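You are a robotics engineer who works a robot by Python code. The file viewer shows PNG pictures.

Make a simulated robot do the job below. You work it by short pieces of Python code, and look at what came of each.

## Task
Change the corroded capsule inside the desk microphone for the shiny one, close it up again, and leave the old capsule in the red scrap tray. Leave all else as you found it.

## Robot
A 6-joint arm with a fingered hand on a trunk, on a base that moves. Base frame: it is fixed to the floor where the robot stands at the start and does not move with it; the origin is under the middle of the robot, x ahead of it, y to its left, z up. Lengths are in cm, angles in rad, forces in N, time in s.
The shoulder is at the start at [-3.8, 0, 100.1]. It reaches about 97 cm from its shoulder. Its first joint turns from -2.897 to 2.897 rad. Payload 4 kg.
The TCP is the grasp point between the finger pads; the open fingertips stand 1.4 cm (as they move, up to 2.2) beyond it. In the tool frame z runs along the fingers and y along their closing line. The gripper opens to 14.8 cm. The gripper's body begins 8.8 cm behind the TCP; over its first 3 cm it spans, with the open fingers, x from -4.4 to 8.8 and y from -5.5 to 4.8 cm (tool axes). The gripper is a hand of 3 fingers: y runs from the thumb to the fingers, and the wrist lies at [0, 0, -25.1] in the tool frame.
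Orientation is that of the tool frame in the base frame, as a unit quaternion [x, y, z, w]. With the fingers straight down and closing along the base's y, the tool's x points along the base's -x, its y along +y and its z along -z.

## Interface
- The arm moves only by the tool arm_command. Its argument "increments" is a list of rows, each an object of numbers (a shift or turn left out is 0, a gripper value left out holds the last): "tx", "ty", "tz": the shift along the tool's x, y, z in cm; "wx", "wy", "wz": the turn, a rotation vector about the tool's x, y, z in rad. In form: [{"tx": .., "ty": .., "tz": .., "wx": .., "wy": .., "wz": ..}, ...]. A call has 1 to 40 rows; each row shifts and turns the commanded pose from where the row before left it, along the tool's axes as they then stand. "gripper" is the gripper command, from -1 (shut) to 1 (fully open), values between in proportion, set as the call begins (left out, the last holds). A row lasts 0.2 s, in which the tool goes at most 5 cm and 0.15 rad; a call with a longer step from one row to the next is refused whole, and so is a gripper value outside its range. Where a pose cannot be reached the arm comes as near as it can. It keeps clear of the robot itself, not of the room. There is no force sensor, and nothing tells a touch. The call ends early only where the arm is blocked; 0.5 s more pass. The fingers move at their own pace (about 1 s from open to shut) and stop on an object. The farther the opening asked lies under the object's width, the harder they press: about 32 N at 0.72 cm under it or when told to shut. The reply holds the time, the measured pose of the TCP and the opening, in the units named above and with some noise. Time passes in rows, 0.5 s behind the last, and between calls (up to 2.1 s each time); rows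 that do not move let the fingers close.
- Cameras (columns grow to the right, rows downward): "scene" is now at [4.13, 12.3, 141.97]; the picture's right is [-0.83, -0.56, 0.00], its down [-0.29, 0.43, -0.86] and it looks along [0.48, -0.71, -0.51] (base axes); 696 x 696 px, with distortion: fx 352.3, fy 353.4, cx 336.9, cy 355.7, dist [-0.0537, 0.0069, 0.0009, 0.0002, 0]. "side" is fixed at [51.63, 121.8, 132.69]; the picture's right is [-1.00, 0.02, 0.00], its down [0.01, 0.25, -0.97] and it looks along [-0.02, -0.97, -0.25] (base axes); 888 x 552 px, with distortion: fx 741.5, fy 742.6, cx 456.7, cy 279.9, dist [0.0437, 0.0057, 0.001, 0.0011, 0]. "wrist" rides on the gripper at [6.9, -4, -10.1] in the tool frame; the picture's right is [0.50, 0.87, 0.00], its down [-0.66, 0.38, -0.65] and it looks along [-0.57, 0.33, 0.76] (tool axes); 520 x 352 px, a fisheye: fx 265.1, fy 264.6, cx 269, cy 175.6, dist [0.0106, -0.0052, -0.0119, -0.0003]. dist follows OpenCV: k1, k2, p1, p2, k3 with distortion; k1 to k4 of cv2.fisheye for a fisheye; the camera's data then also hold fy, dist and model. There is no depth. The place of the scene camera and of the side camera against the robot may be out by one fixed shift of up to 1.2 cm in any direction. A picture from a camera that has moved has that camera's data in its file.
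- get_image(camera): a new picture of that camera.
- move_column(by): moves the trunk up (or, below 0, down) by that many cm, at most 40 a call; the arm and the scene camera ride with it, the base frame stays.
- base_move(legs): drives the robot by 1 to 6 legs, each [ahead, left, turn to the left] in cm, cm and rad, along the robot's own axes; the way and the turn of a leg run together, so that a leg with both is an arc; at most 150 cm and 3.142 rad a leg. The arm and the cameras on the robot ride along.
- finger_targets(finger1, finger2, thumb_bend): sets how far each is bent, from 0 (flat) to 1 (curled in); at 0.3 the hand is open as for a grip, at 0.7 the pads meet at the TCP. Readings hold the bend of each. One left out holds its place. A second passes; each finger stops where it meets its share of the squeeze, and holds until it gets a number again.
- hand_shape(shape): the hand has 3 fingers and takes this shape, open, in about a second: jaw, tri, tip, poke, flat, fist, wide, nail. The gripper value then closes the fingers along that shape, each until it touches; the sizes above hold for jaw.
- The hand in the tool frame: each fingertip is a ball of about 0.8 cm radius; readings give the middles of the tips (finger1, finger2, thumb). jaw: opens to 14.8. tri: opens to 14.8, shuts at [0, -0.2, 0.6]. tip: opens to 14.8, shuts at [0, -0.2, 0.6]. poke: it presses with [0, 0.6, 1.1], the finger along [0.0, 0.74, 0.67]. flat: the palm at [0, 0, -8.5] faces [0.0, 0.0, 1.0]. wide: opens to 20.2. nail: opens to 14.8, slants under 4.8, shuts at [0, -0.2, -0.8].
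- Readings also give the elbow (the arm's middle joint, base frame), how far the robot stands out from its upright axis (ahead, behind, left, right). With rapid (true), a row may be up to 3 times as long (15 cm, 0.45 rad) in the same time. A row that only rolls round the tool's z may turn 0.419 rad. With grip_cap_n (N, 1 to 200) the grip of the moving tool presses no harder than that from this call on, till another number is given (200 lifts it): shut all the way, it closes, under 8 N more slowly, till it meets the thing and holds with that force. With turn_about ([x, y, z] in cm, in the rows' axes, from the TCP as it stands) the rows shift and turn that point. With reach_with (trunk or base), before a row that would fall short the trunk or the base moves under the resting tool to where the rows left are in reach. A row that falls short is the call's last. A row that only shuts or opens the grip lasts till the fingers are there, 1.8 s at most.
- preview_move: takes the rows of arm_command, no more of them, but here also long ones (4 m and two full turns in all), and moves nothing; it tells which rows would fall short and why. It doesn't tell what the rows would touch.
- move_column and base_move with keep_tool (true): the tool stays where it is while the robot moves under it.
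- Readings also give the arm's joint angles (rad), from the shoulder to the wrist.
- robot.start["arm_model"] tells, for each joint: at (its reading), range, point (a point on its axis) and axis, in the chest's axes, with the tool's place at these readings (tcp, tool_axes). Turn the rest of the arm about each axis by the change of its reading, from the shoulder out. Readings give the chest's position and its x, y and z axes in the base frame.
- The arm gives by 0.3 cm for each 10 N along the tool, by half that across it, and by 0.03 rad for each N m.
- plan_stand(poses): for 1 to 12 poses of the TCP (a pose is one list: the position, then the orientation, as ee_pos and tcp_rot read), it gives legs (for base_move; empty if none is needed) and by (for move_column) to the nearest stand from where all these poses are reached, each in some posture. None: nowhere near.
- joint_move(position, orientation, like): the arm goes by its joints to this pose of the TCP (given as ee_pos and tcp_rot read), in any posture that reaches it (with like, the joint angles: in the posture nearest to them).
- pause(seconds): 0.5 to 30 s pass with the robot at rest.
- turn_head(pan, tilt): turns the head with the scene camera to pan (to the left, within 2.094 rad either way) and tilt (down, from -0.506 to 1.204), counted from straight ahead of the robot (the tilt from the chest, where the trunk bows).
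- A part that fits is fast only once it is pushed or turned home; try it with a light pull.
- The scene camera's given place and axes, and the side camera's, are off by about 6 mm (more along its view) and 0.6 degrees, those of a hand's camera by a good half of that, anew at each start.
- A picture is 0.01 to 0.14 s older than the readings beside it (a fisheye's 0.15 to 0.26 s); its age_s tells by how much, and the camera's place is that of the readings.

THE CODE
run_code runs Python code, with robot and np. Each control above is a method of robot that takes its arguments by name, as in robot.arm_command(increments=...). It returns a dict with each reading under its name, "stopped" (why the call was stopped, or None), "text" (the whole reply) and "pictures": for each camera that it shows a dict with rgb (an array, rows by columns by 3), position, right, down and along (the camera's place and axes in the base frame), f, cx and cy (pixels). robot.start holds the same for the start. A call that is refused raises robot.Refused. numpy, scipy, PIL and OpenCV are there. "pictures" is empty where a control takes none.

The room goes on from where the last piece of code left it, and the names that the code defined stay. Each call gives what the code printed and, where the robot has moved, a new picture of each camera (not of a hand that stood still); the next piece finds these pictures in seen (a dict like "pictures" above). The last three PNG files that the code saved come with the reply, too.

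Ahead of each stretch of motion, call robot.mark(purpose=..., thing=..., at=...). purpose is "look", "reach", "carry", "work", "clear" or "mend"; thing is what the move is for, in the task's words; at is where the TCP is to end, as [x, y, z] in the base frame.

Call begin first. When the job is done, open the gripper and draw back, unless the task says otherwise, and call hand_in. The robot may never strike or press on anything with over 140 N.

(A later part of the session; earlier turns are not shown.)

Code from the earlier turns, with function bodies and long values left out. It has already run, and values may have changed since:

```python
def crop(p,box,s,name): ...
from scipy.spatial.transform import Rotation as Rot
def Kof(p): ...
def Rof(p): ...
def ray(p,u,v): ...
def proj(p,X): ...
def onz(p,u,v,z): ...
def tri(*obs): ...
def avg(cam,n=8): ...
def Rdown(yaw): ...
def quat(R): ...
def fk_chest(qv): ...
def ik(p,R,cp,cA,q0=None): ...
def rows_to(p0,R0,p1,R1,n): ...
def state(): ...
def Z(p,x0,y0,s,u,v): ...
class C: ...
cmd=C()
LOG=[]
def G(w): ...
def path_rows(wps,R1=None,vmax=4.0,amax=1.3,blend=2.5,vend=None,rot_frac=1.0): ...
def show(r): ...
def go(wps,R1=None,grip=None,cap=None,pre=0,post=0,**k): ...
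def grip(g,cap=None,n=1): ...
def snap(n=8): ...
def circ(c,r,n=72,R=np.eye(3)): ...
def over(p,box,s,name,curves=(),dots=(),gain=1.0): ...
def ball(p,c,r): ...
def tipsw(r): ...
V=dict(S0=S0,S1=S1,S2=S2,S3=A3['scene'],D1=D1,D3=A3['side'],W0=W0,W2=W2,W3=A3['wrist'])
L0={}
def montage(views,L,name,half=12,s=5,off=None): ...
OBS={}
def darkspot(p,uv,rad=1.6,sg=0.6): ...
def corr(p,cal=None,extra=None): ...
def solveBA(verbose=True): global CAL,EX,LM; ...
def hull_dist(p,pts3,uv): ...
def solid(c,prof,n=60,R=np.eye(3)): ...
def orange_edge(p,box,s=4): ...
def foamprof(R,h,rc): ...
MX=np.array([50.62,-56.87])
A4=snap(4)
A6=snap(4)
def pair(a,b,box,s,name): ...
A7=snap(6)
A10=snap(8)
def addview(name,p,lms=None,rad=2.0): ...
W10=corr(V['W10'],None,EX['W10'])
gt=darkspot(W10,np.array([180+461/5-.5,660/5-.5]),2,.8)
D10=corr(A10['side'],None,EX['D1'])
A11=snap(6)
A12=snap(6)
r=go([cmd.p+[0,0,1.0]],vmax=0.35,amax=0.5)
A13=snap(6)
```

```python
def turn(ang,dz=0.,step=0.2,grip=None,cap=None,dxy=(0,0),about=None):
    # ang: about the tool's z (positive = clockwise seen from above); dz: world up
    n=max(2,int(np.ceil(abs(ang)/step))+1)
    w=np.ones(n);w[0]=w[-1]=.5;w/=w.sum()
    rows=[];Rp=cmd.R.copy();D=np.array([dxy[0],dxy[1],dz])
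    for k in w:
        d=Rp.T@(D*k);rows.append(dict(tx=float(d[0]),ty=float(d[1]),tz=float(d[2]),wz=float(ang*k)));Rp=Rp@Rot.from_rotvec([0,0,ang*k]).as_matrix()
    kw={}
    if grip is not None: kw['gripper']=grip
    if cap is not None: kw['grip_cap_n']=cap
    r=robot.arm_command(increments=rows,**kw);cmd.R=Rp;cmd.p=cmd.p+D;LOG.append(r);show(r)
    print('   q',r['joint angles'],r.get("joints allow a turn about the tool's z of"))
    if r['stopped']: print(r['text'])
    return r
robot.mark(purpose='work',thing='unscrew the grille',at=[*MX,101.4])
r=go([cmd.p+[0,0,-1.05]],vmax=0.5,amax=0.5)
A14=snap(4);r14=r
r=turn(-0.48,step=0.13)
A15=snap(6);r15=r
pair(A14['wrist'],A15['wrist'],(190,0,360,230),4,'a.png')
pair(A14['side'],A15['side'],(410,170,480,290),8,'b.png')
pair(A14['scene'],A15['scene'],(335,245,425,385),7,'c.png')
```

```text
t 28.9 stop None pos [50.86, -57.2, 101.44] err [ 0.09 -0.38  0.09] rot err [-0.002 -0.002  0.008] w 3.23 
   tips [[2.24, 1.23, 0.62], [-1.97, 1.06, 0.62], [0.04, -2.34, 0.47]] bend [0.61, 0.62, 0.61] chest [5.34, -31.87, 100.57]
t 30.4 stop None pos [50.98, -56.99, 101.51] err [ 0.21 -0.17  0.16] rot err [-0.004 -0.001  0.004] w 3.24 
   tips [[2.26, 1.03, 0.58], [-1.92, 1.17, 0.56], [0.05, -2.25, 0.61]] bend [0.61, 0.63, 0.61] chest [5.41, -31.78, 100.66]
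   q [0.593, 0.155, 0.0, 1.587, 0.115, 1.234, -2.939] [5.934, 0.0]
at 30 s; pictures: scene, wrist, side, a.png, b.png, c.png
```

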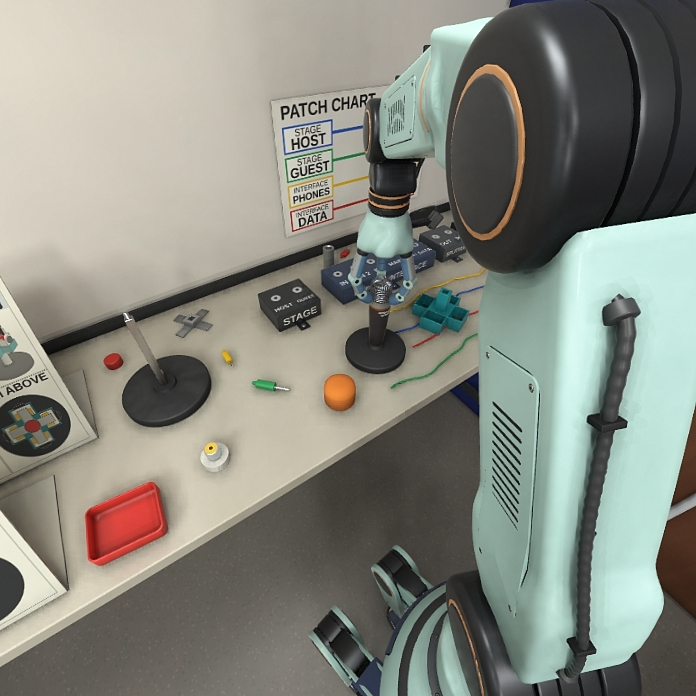

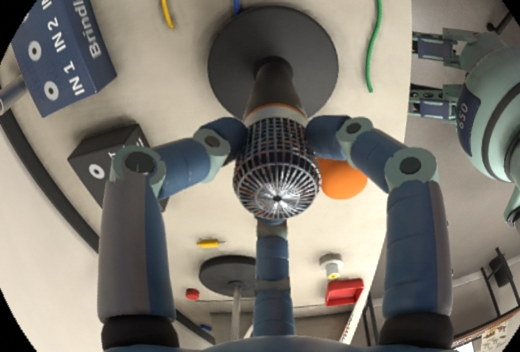

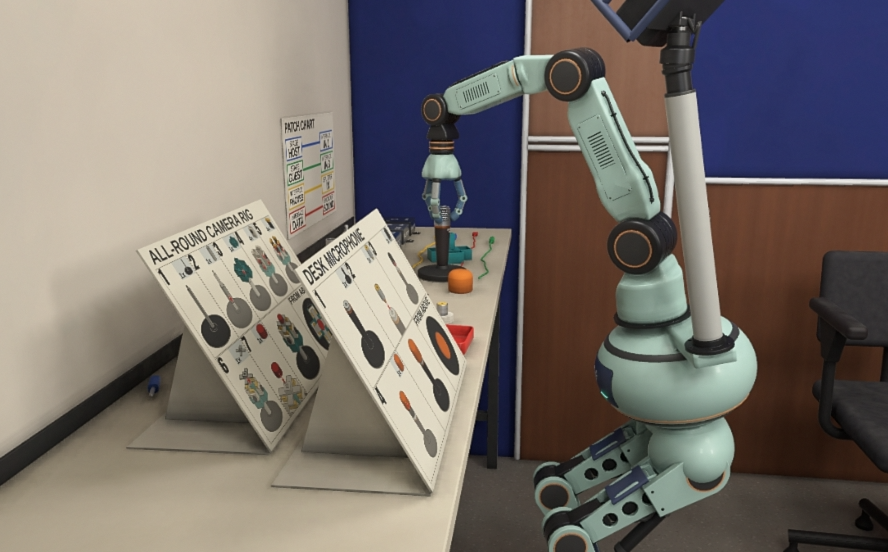

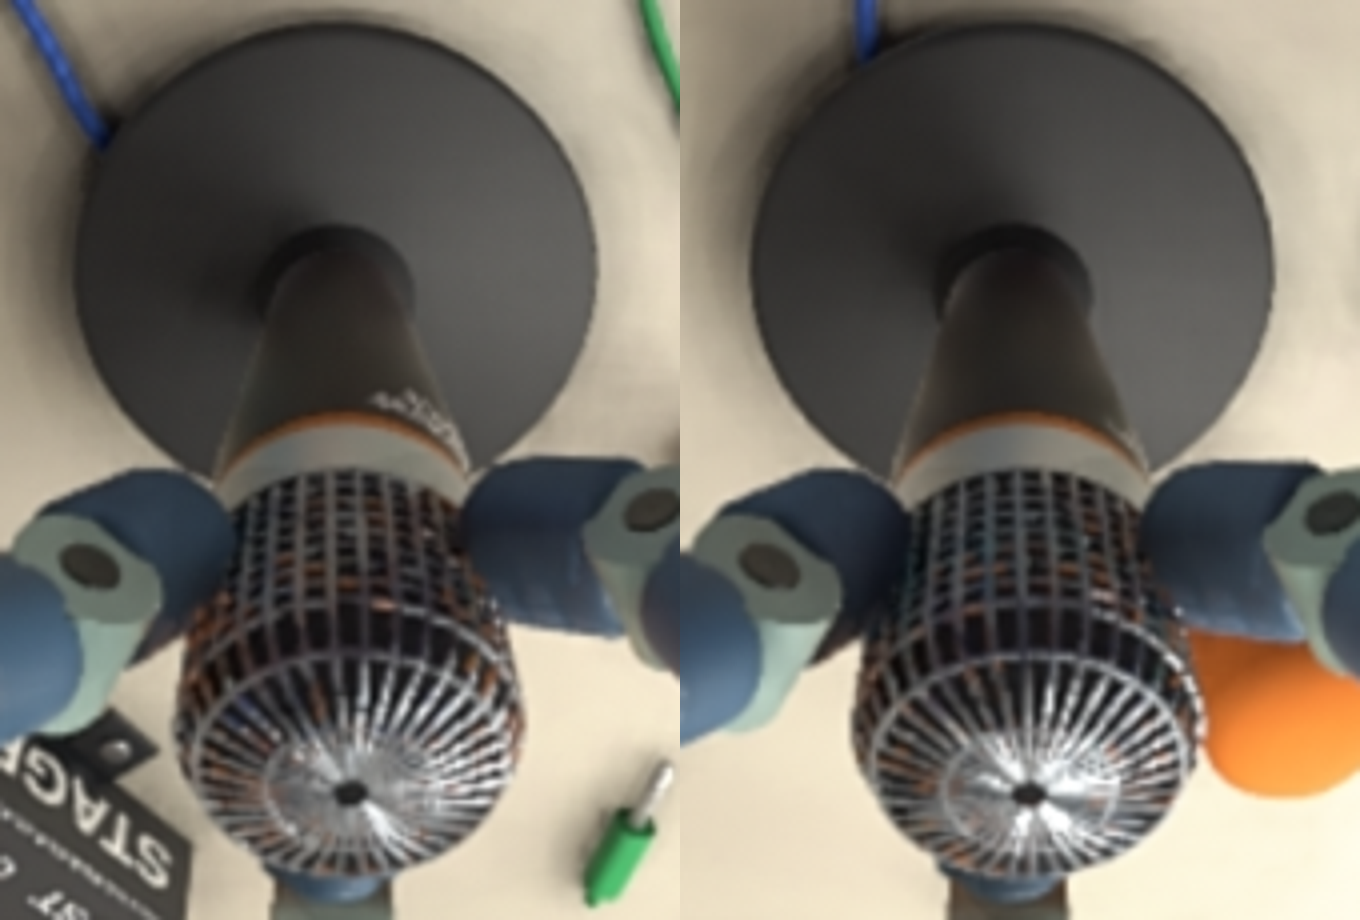

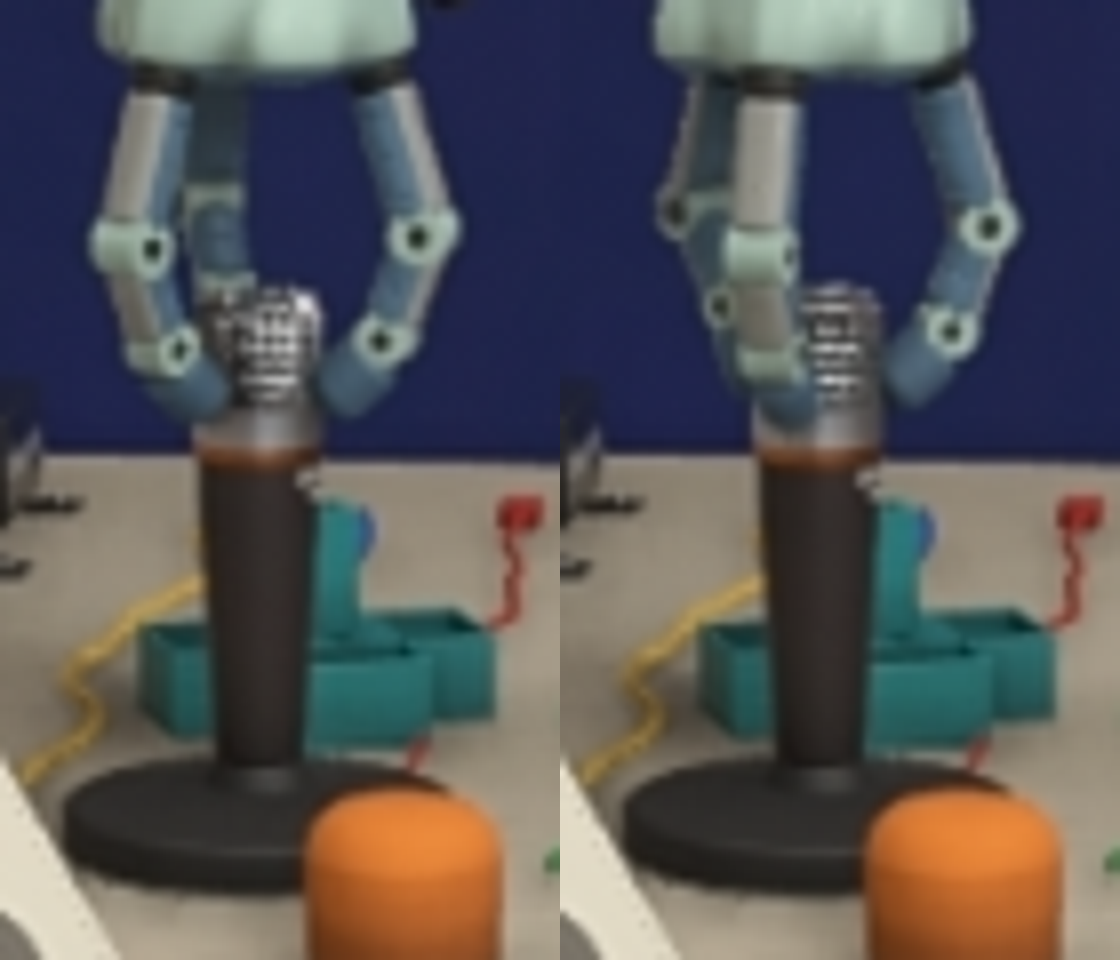

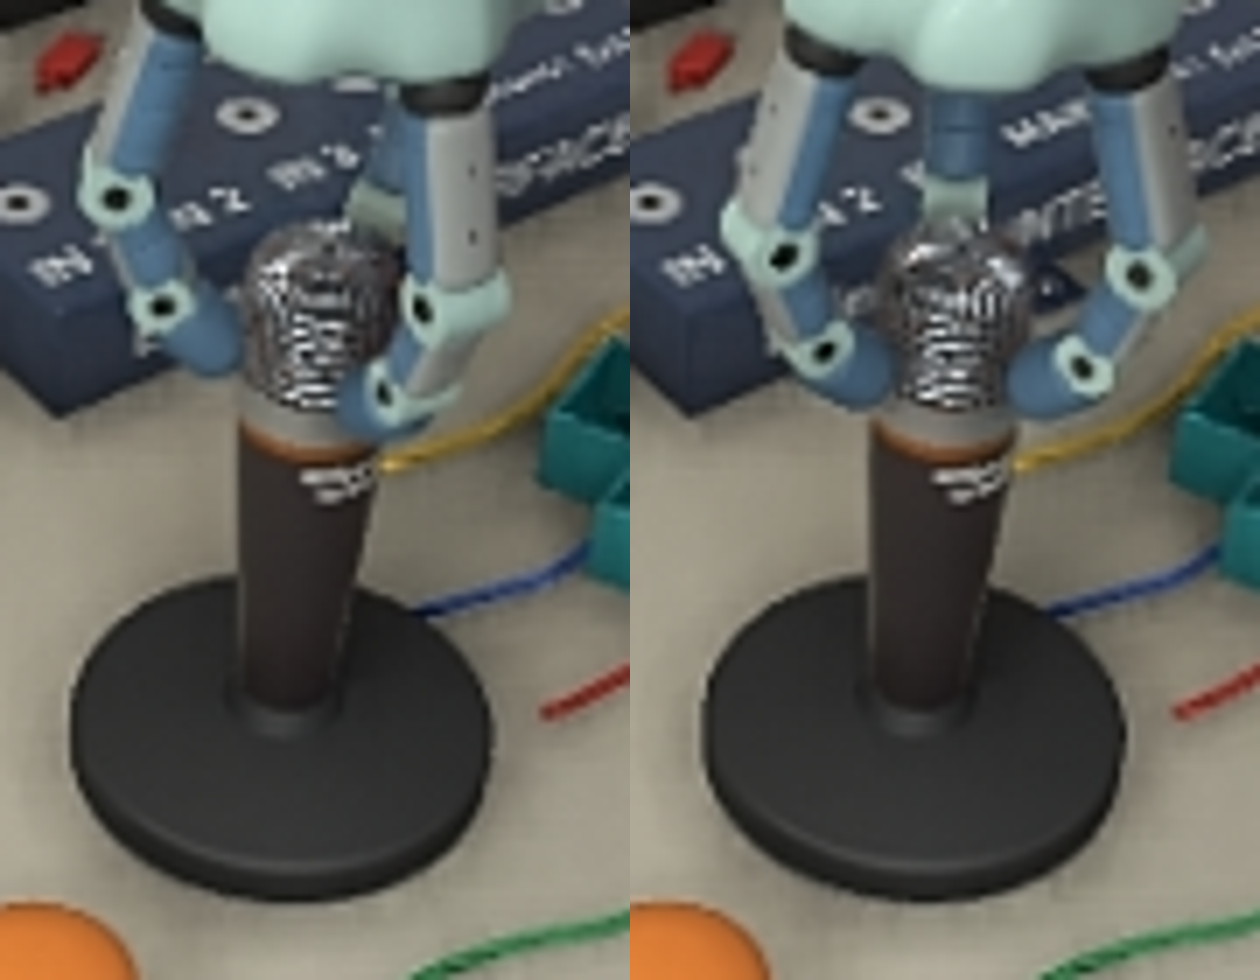

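```python
robot.mark(purpose='reach',thing='grille, new grip for unscrewing',at=[50.8,-56.95,101.5])
r=grip(G(5.4))
A16=snap(6);r16=r
r=turn(5.6,step=0.4)
A17=snap(6);r17=r
pair(A16['wrist'],A17['wrist'],(190,0,360,230),4,'a.png')
pair(A16['side'],A17['side'],(410,170,480,290),8,'b.png')
```

```text
t 31.5 stop None pos [50.77, -57.06, 101.32] err [ 0.   -0.24 -0.03] rot err [-0.002 -0.001  0.004] w 5.4 
   tips [[3.05, 1.69, 0.62], [-3.0, 1.82, 0.64], [-0.02, -3.49, 0.65]] bend [0.55, 0.55, 0.55] chest [5.33, -31.88, 100.68]
t 35.0 stop None pos [50.8, -57.05, 101.41] err [ 0.03 -0.23  0.06] rot err [0.    0.    0.004] w 5.39 
   tips [[3.05, 1.69, 0.62], [-3.0, 1.82, 0.64], [-0.02, -3.49, 0.65]] bend [0.55, 0.55, 0.55] chest [5.34, -31.88, 100.68]
   q [0.597, 0.155, 0.0, 1.587, 0.117, 1.239, 2.656] [0.349, -5.585]
at 35 s; pictures: scene, wrist, side, a.png, b.png
```

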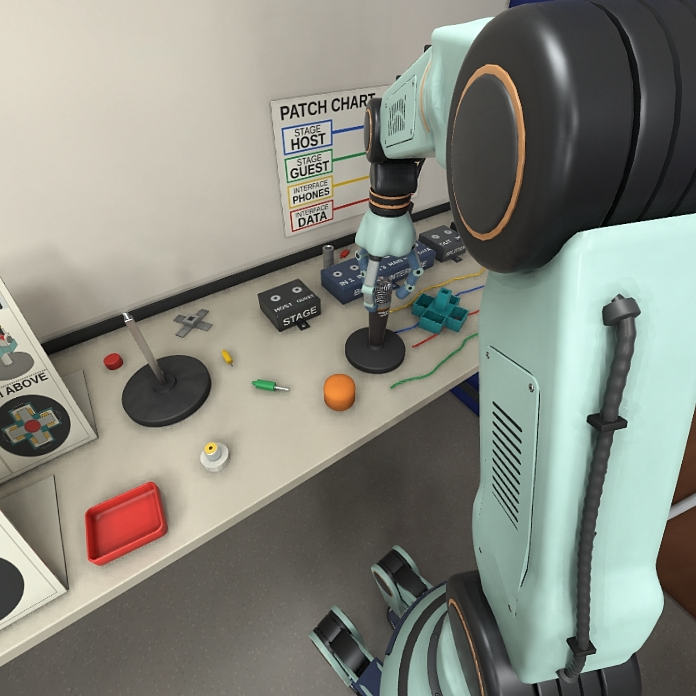

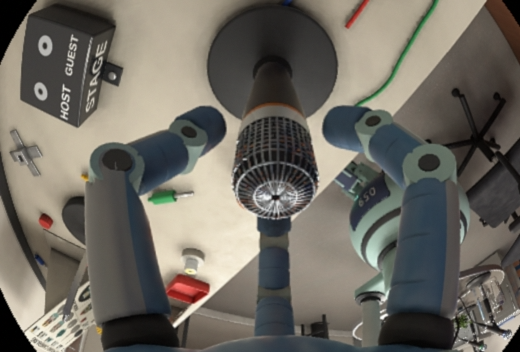

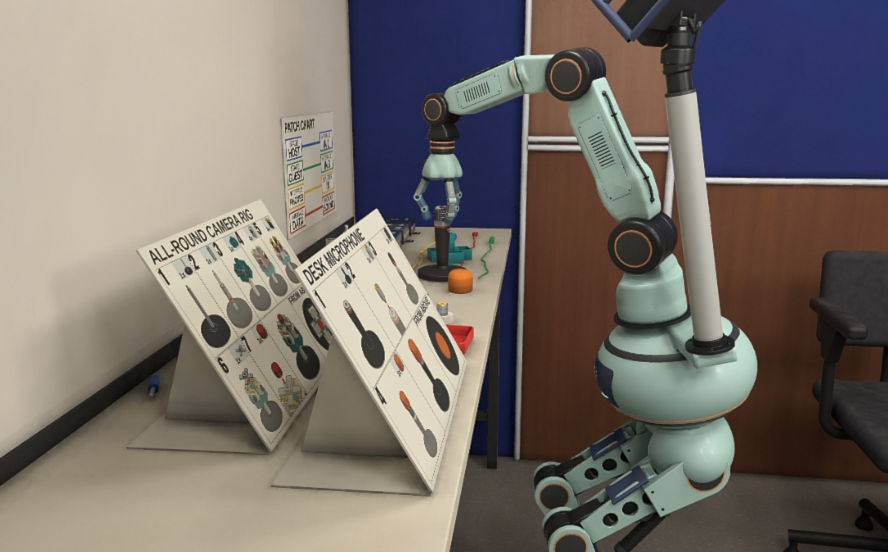

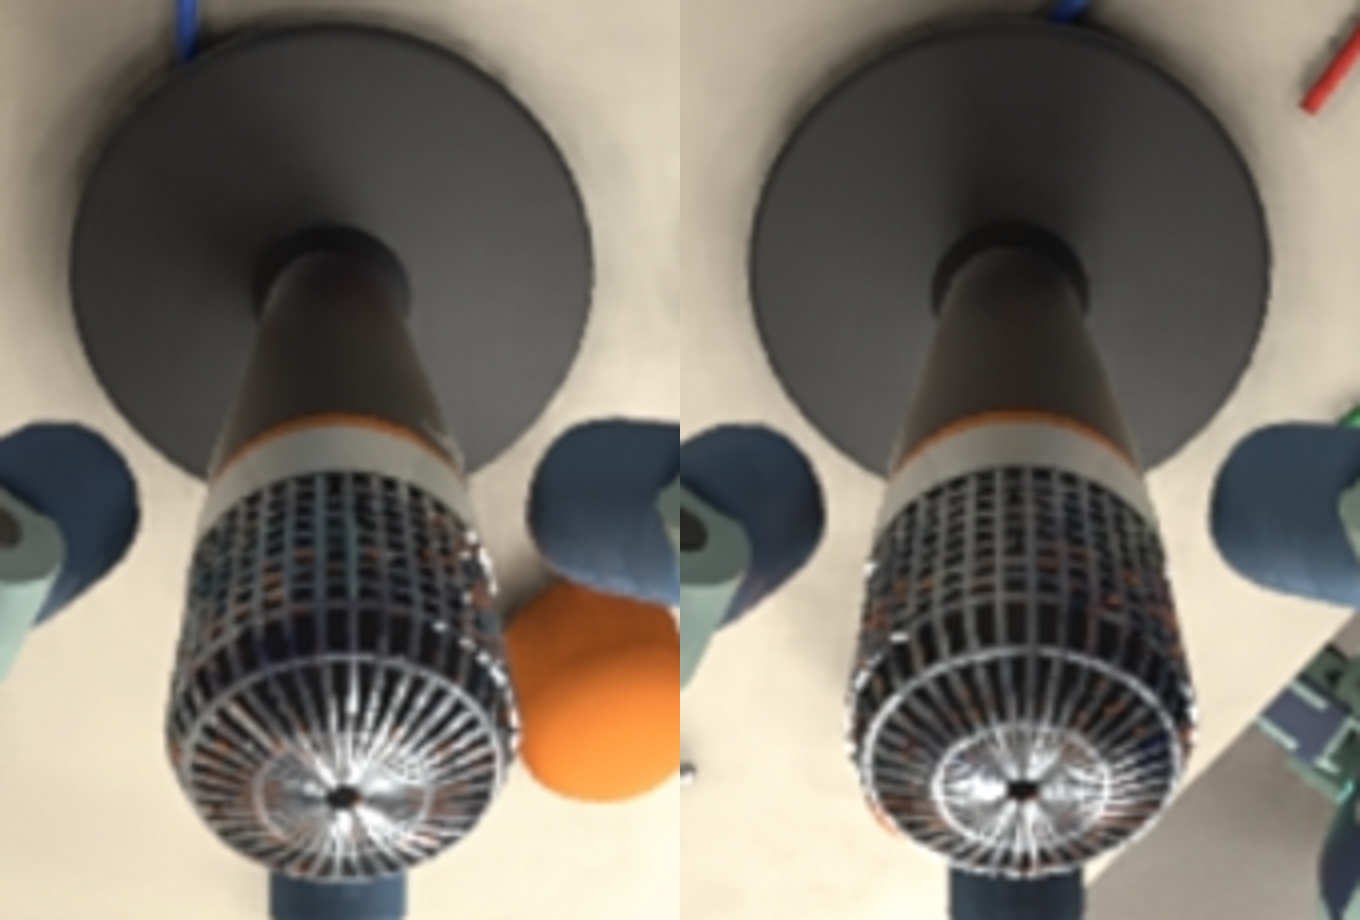

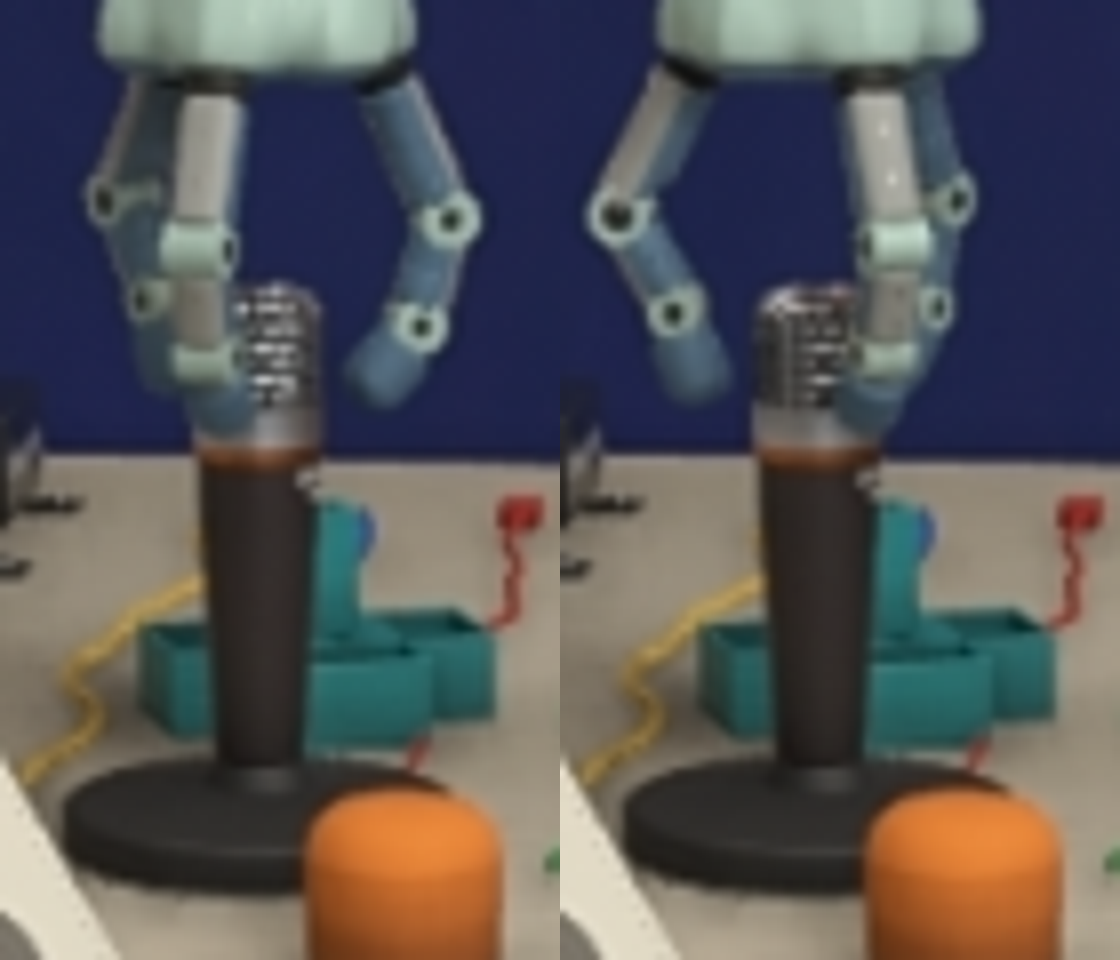

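```python
robot.mark(purpose='work',thing='unscrew the grille',at=[50.8,-57.05,101.8])
r=grip(-1,cap=20)
A18=snap(4);r18=r
r=turn(-1.3,dz=0.25,step=0.25)
A19=snap(6);r19=r
pair(A18['wrist'],A19['wrist'],(190,0,360,230),4,'a.png')
pair(A18['side'],A19['side'],(410,170,480,290),8,'b.png')
pair(A18['scene'],A19['scene'],(335,245,425,385),7,'c.png')
```

```text
t 37.0 stop None pos [50.8, -57.07, 101.36] err [ 0.03 -0.25  0.01] rot err [-0.002 -0.001  0.005] w 3.35 
   tips [[2.13, 1.18, 0.5], [-1.93, 1.19, 0.48], [-0.05, -2.46, 0.58]] bend [0.62, 0.62, 0.61] chest [5.37, -31.91, 100.68]
t 38.8 stop None pos [50.81, -57.06, 101.42] err [ 0.04 -0.24 -0.18] rot err [-0.002  0.    -0.003] w 3.24 
   tips [[2.16, 1.37, 0.57], [-1.93, 1.19, 0.48], [0.03, -2.38, 0.62]] bend [0.61, 0.62, 0.61] chest [5.36, -31.93, 100.68]
   q [0.595, 0.152, 0.0, 1.59, 0.115, 1.236, 1.363] [1.571, -4.363]
at 39 s; pictures: scene, wrist, side, a.png, b.png, c.png
```

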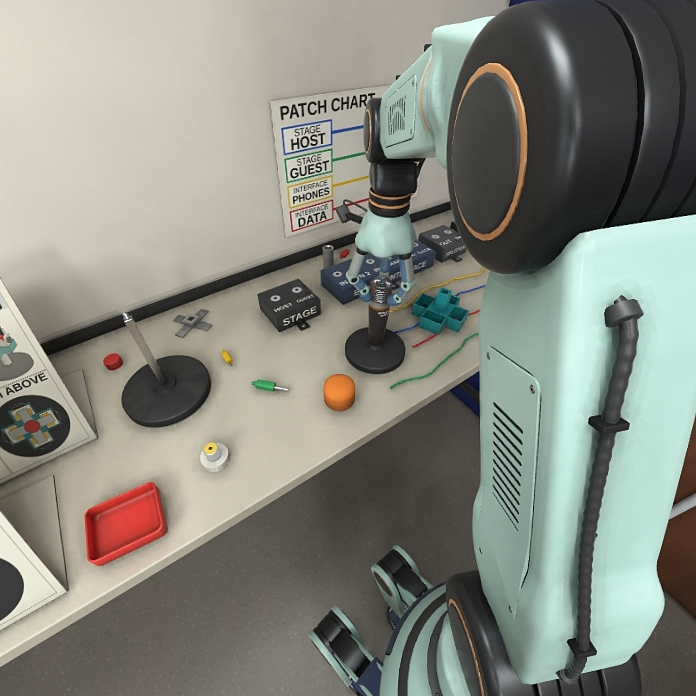

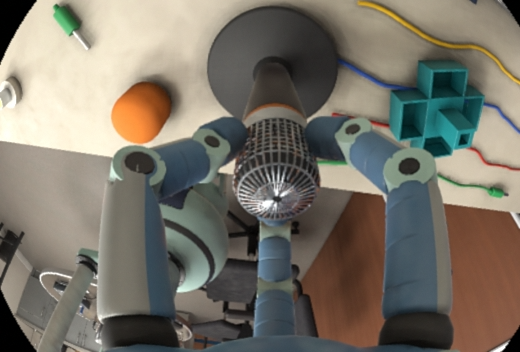

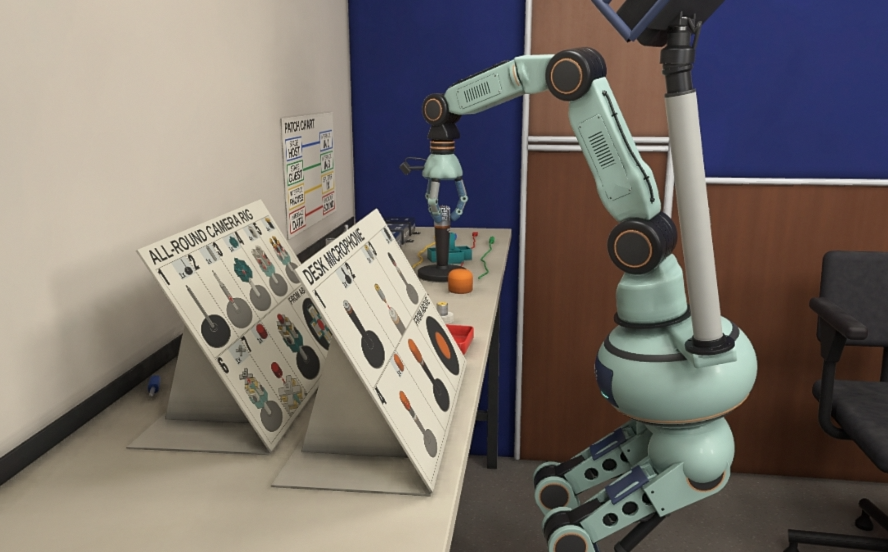

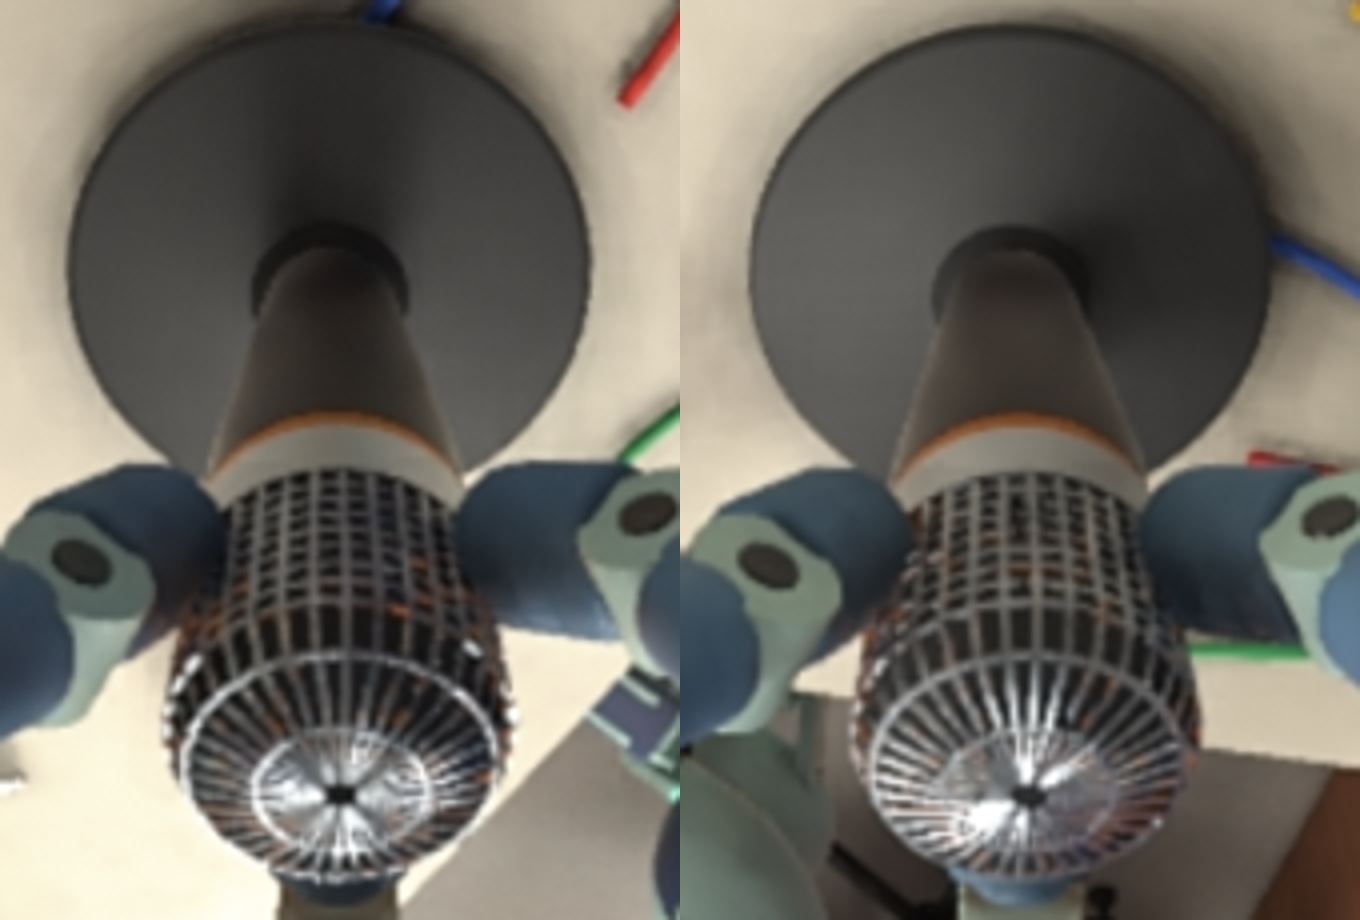

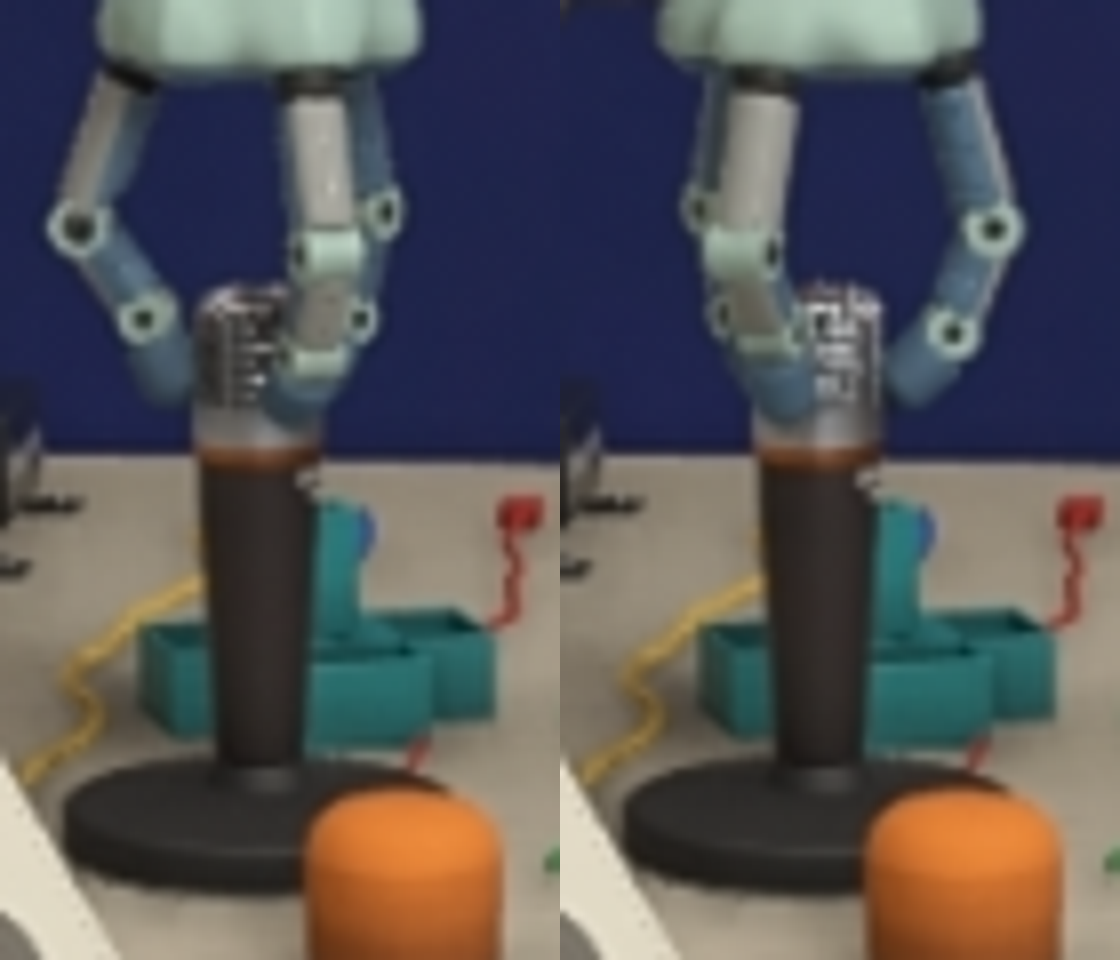

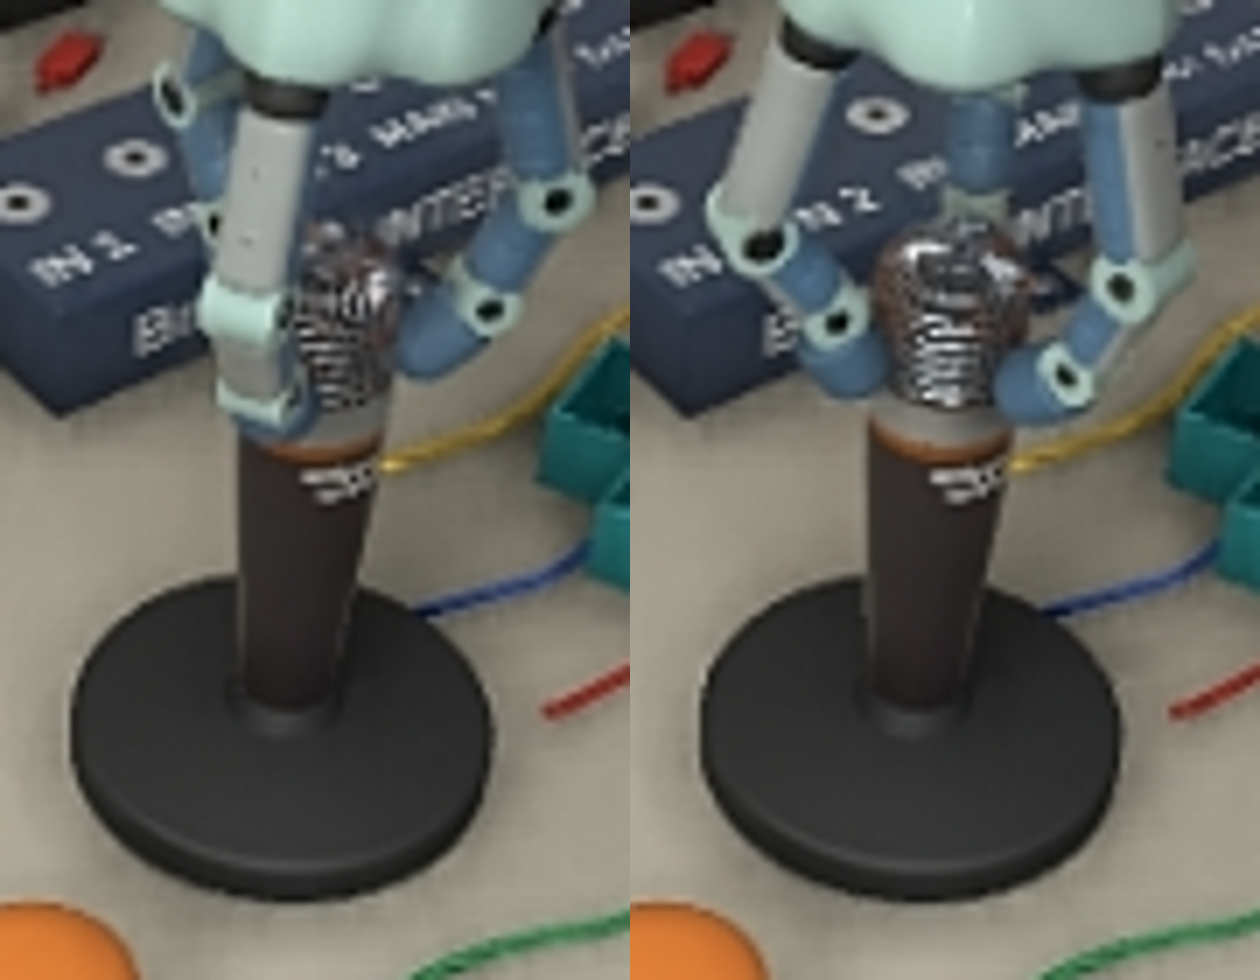

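```python
def bandprof(p,u0=273,hw=4):
    im=p['rgb'][95:125,u0-hw:u0+hw+1].astype(float).mean(1)
    return im
def band(p,u0=274):
    from scipy.ndimage import zoom
    im=bandprof(p,u0);o=im[:,0]-im[:,2];g=im[:,2]
    k=o.argmax();ob=np.clip(o-np.median(o[:5])*0.5,0,None)[k-4:k+5]
    return 'orange centre %.2f width %.2f'%(95+k-4+(ob*np.arange(9)).sum()/ob.sum(),ob.sum()/ob.max())
r=turn(-1.7,dz=0.08,step=0.3)
A20=snap(6);r20=r
for a in (A12,A15,A18,A19,A20): print(band(a['wrist']))
pair(A18['wrist'],A20['wrist'],(230,80,320,150),8,'a.png')
pair(A18['side'],A20['side'],(410,170,480,290),8,'b.png')
pair(A18['scene'],A20['scene'],(335,245,425,385),7,'c.png')
```

```text
t 40.6 stop None pos [50.81, -57.12, 101.52] err [ 0.04 -0.3  -0.16] rot err [-0.003  0.    -0.003] w 3.21 
   tips [[2.02, 1.22, 0.44], [-2.16, 1.17, 0.57], [0.01, -2.38, 0.63]] bend [0.62, 0.62, 0.61] chest [5.36, -31.93, 100.68]
   q [0.595, 0.154, 0.0, 1.585, 0.113, 1.239, -0.335] [3.316, -2.618]
orange centre 106.06 width 4.50
orange centre 104.09 width 4.11
orange centre 104.17 width 4.43
orange centre 104.77 width 4.58
orange centre 105.18 width 4.51
at 41 s; pictures: scene, wrist, side, a.png, b.png, c.png
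```

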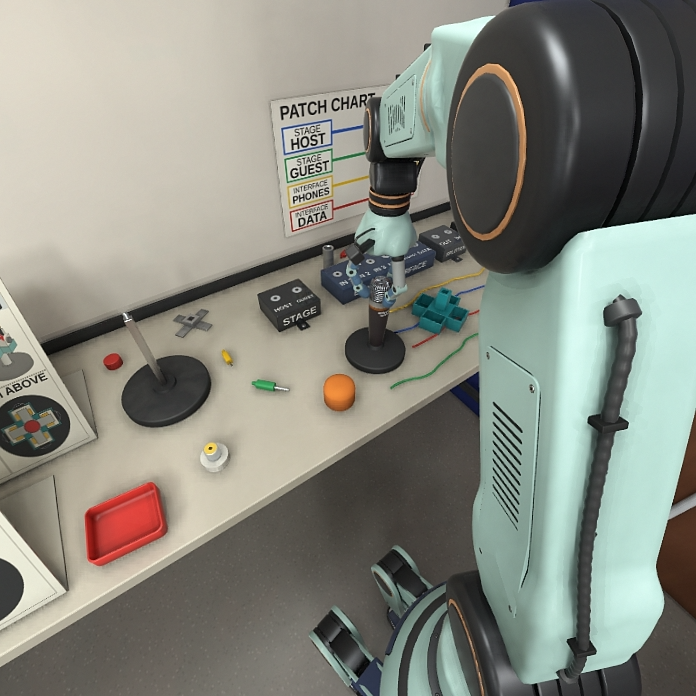

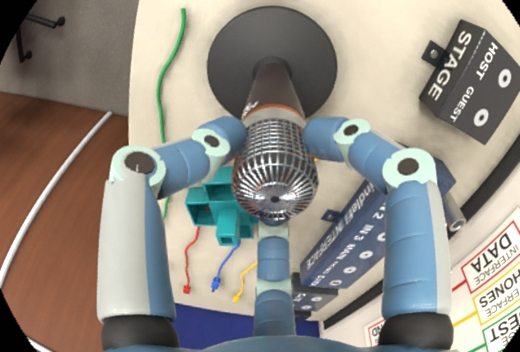

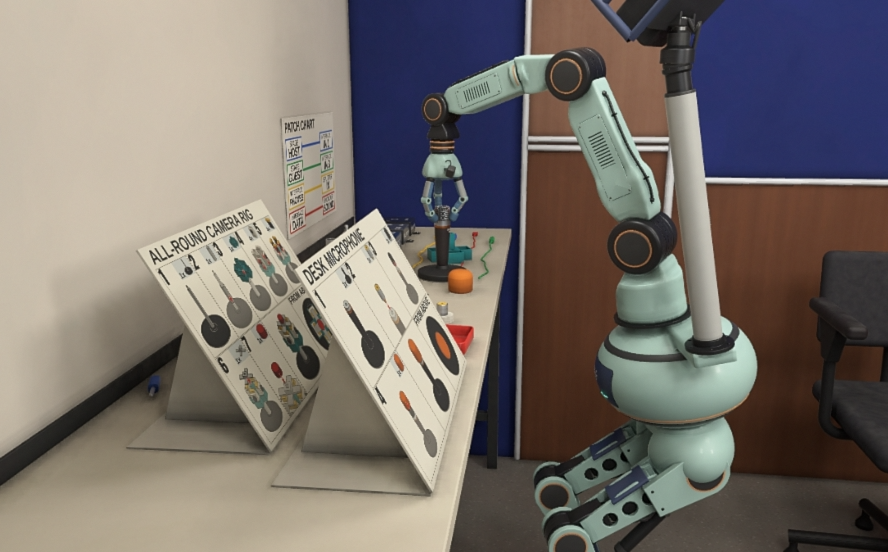

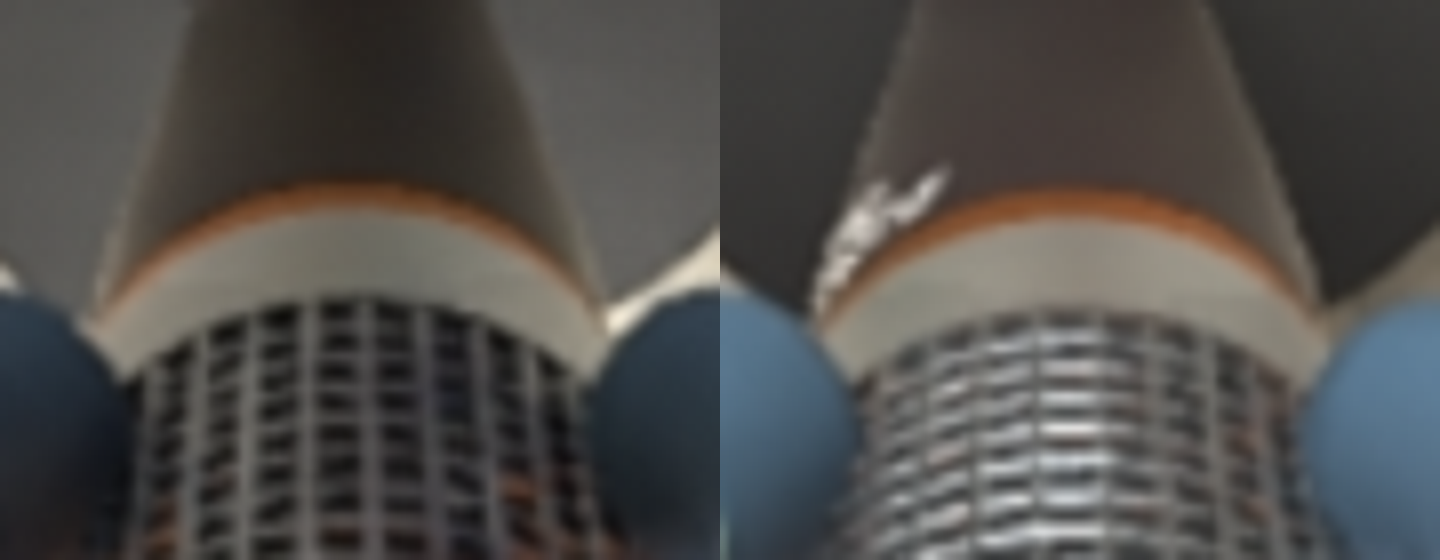

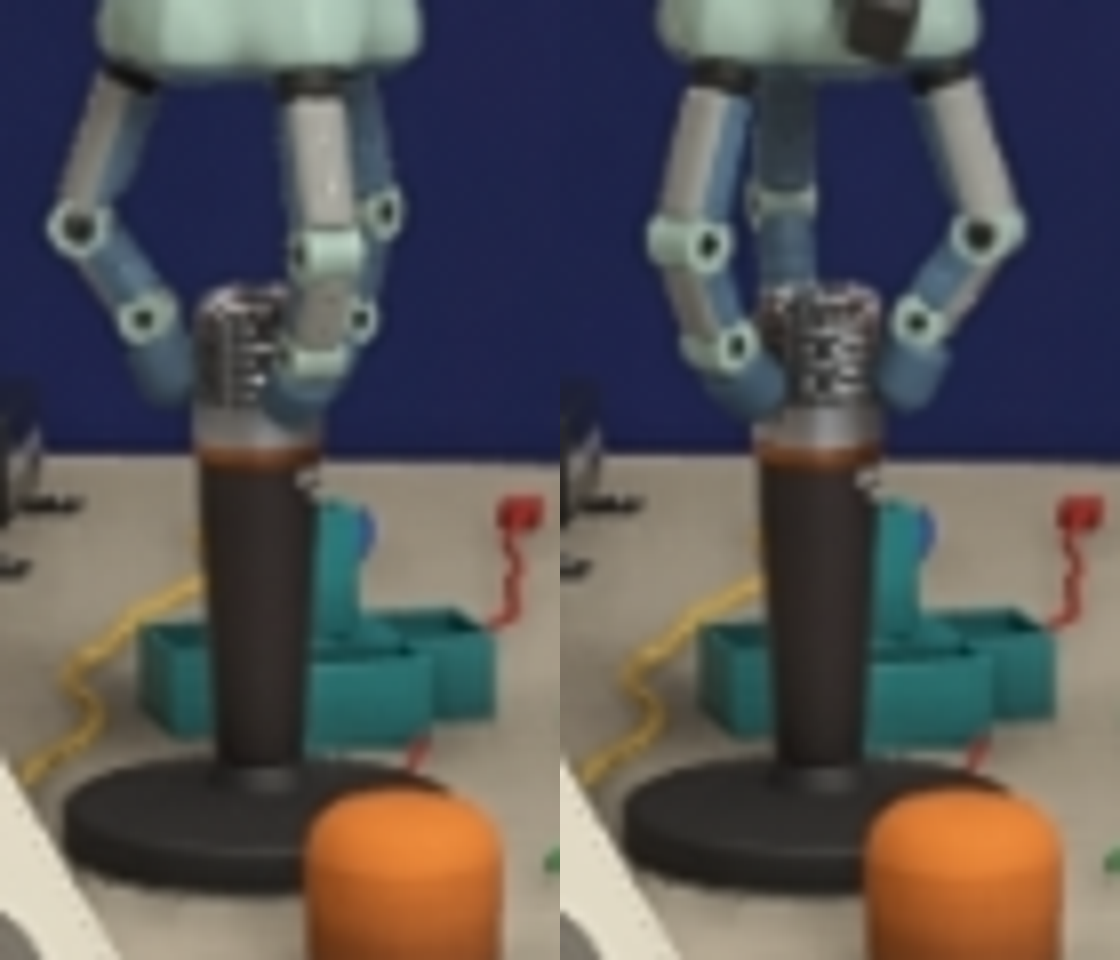

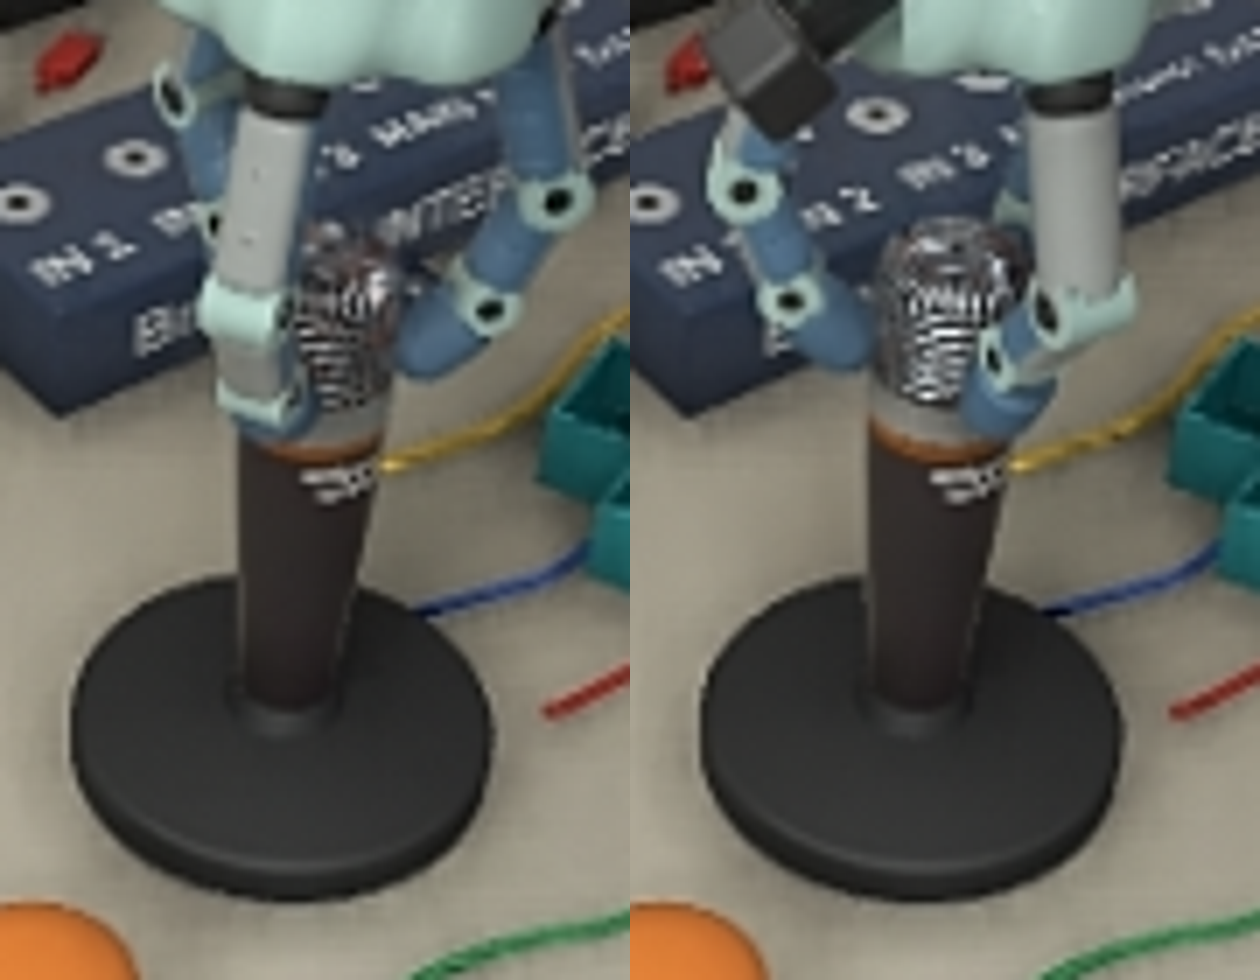

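```python
r=turn(-2.6,dz=0.12,step=0.35)
A21=snap(6);r21=r
pair(A18['wrist'],A21['wrist'],(230,80,320,150),8,'a.png')
pair(A18['side'],A21['side'],(410,170,480,290),8,'b.png')
pair(A18['scene'],A21['scene'],(335,245,425,385),7,'c.png')
```

```text
t 42.7 stop None pos [50.59, -57.01, 101.71] err [-0.18 -0.19 -0.09] rot err [-0.001  0.002  0.004] w 3.14 
   tips [[2.08, 1.07, 0.65], [-2.04, 1.17, 0.63], [0.01, -2.38, 0.63]] bend [0.62, 0.62, 0.61] chest [5.37, -31.91, 100.68]
   q [0.595, 0.154, 0.0, 1.583, 0.115, 1.244, -2.941] [5.934, 0.0]
at 43 s; pictures: scene, wrist, side, a.png, b.png, c.png
```

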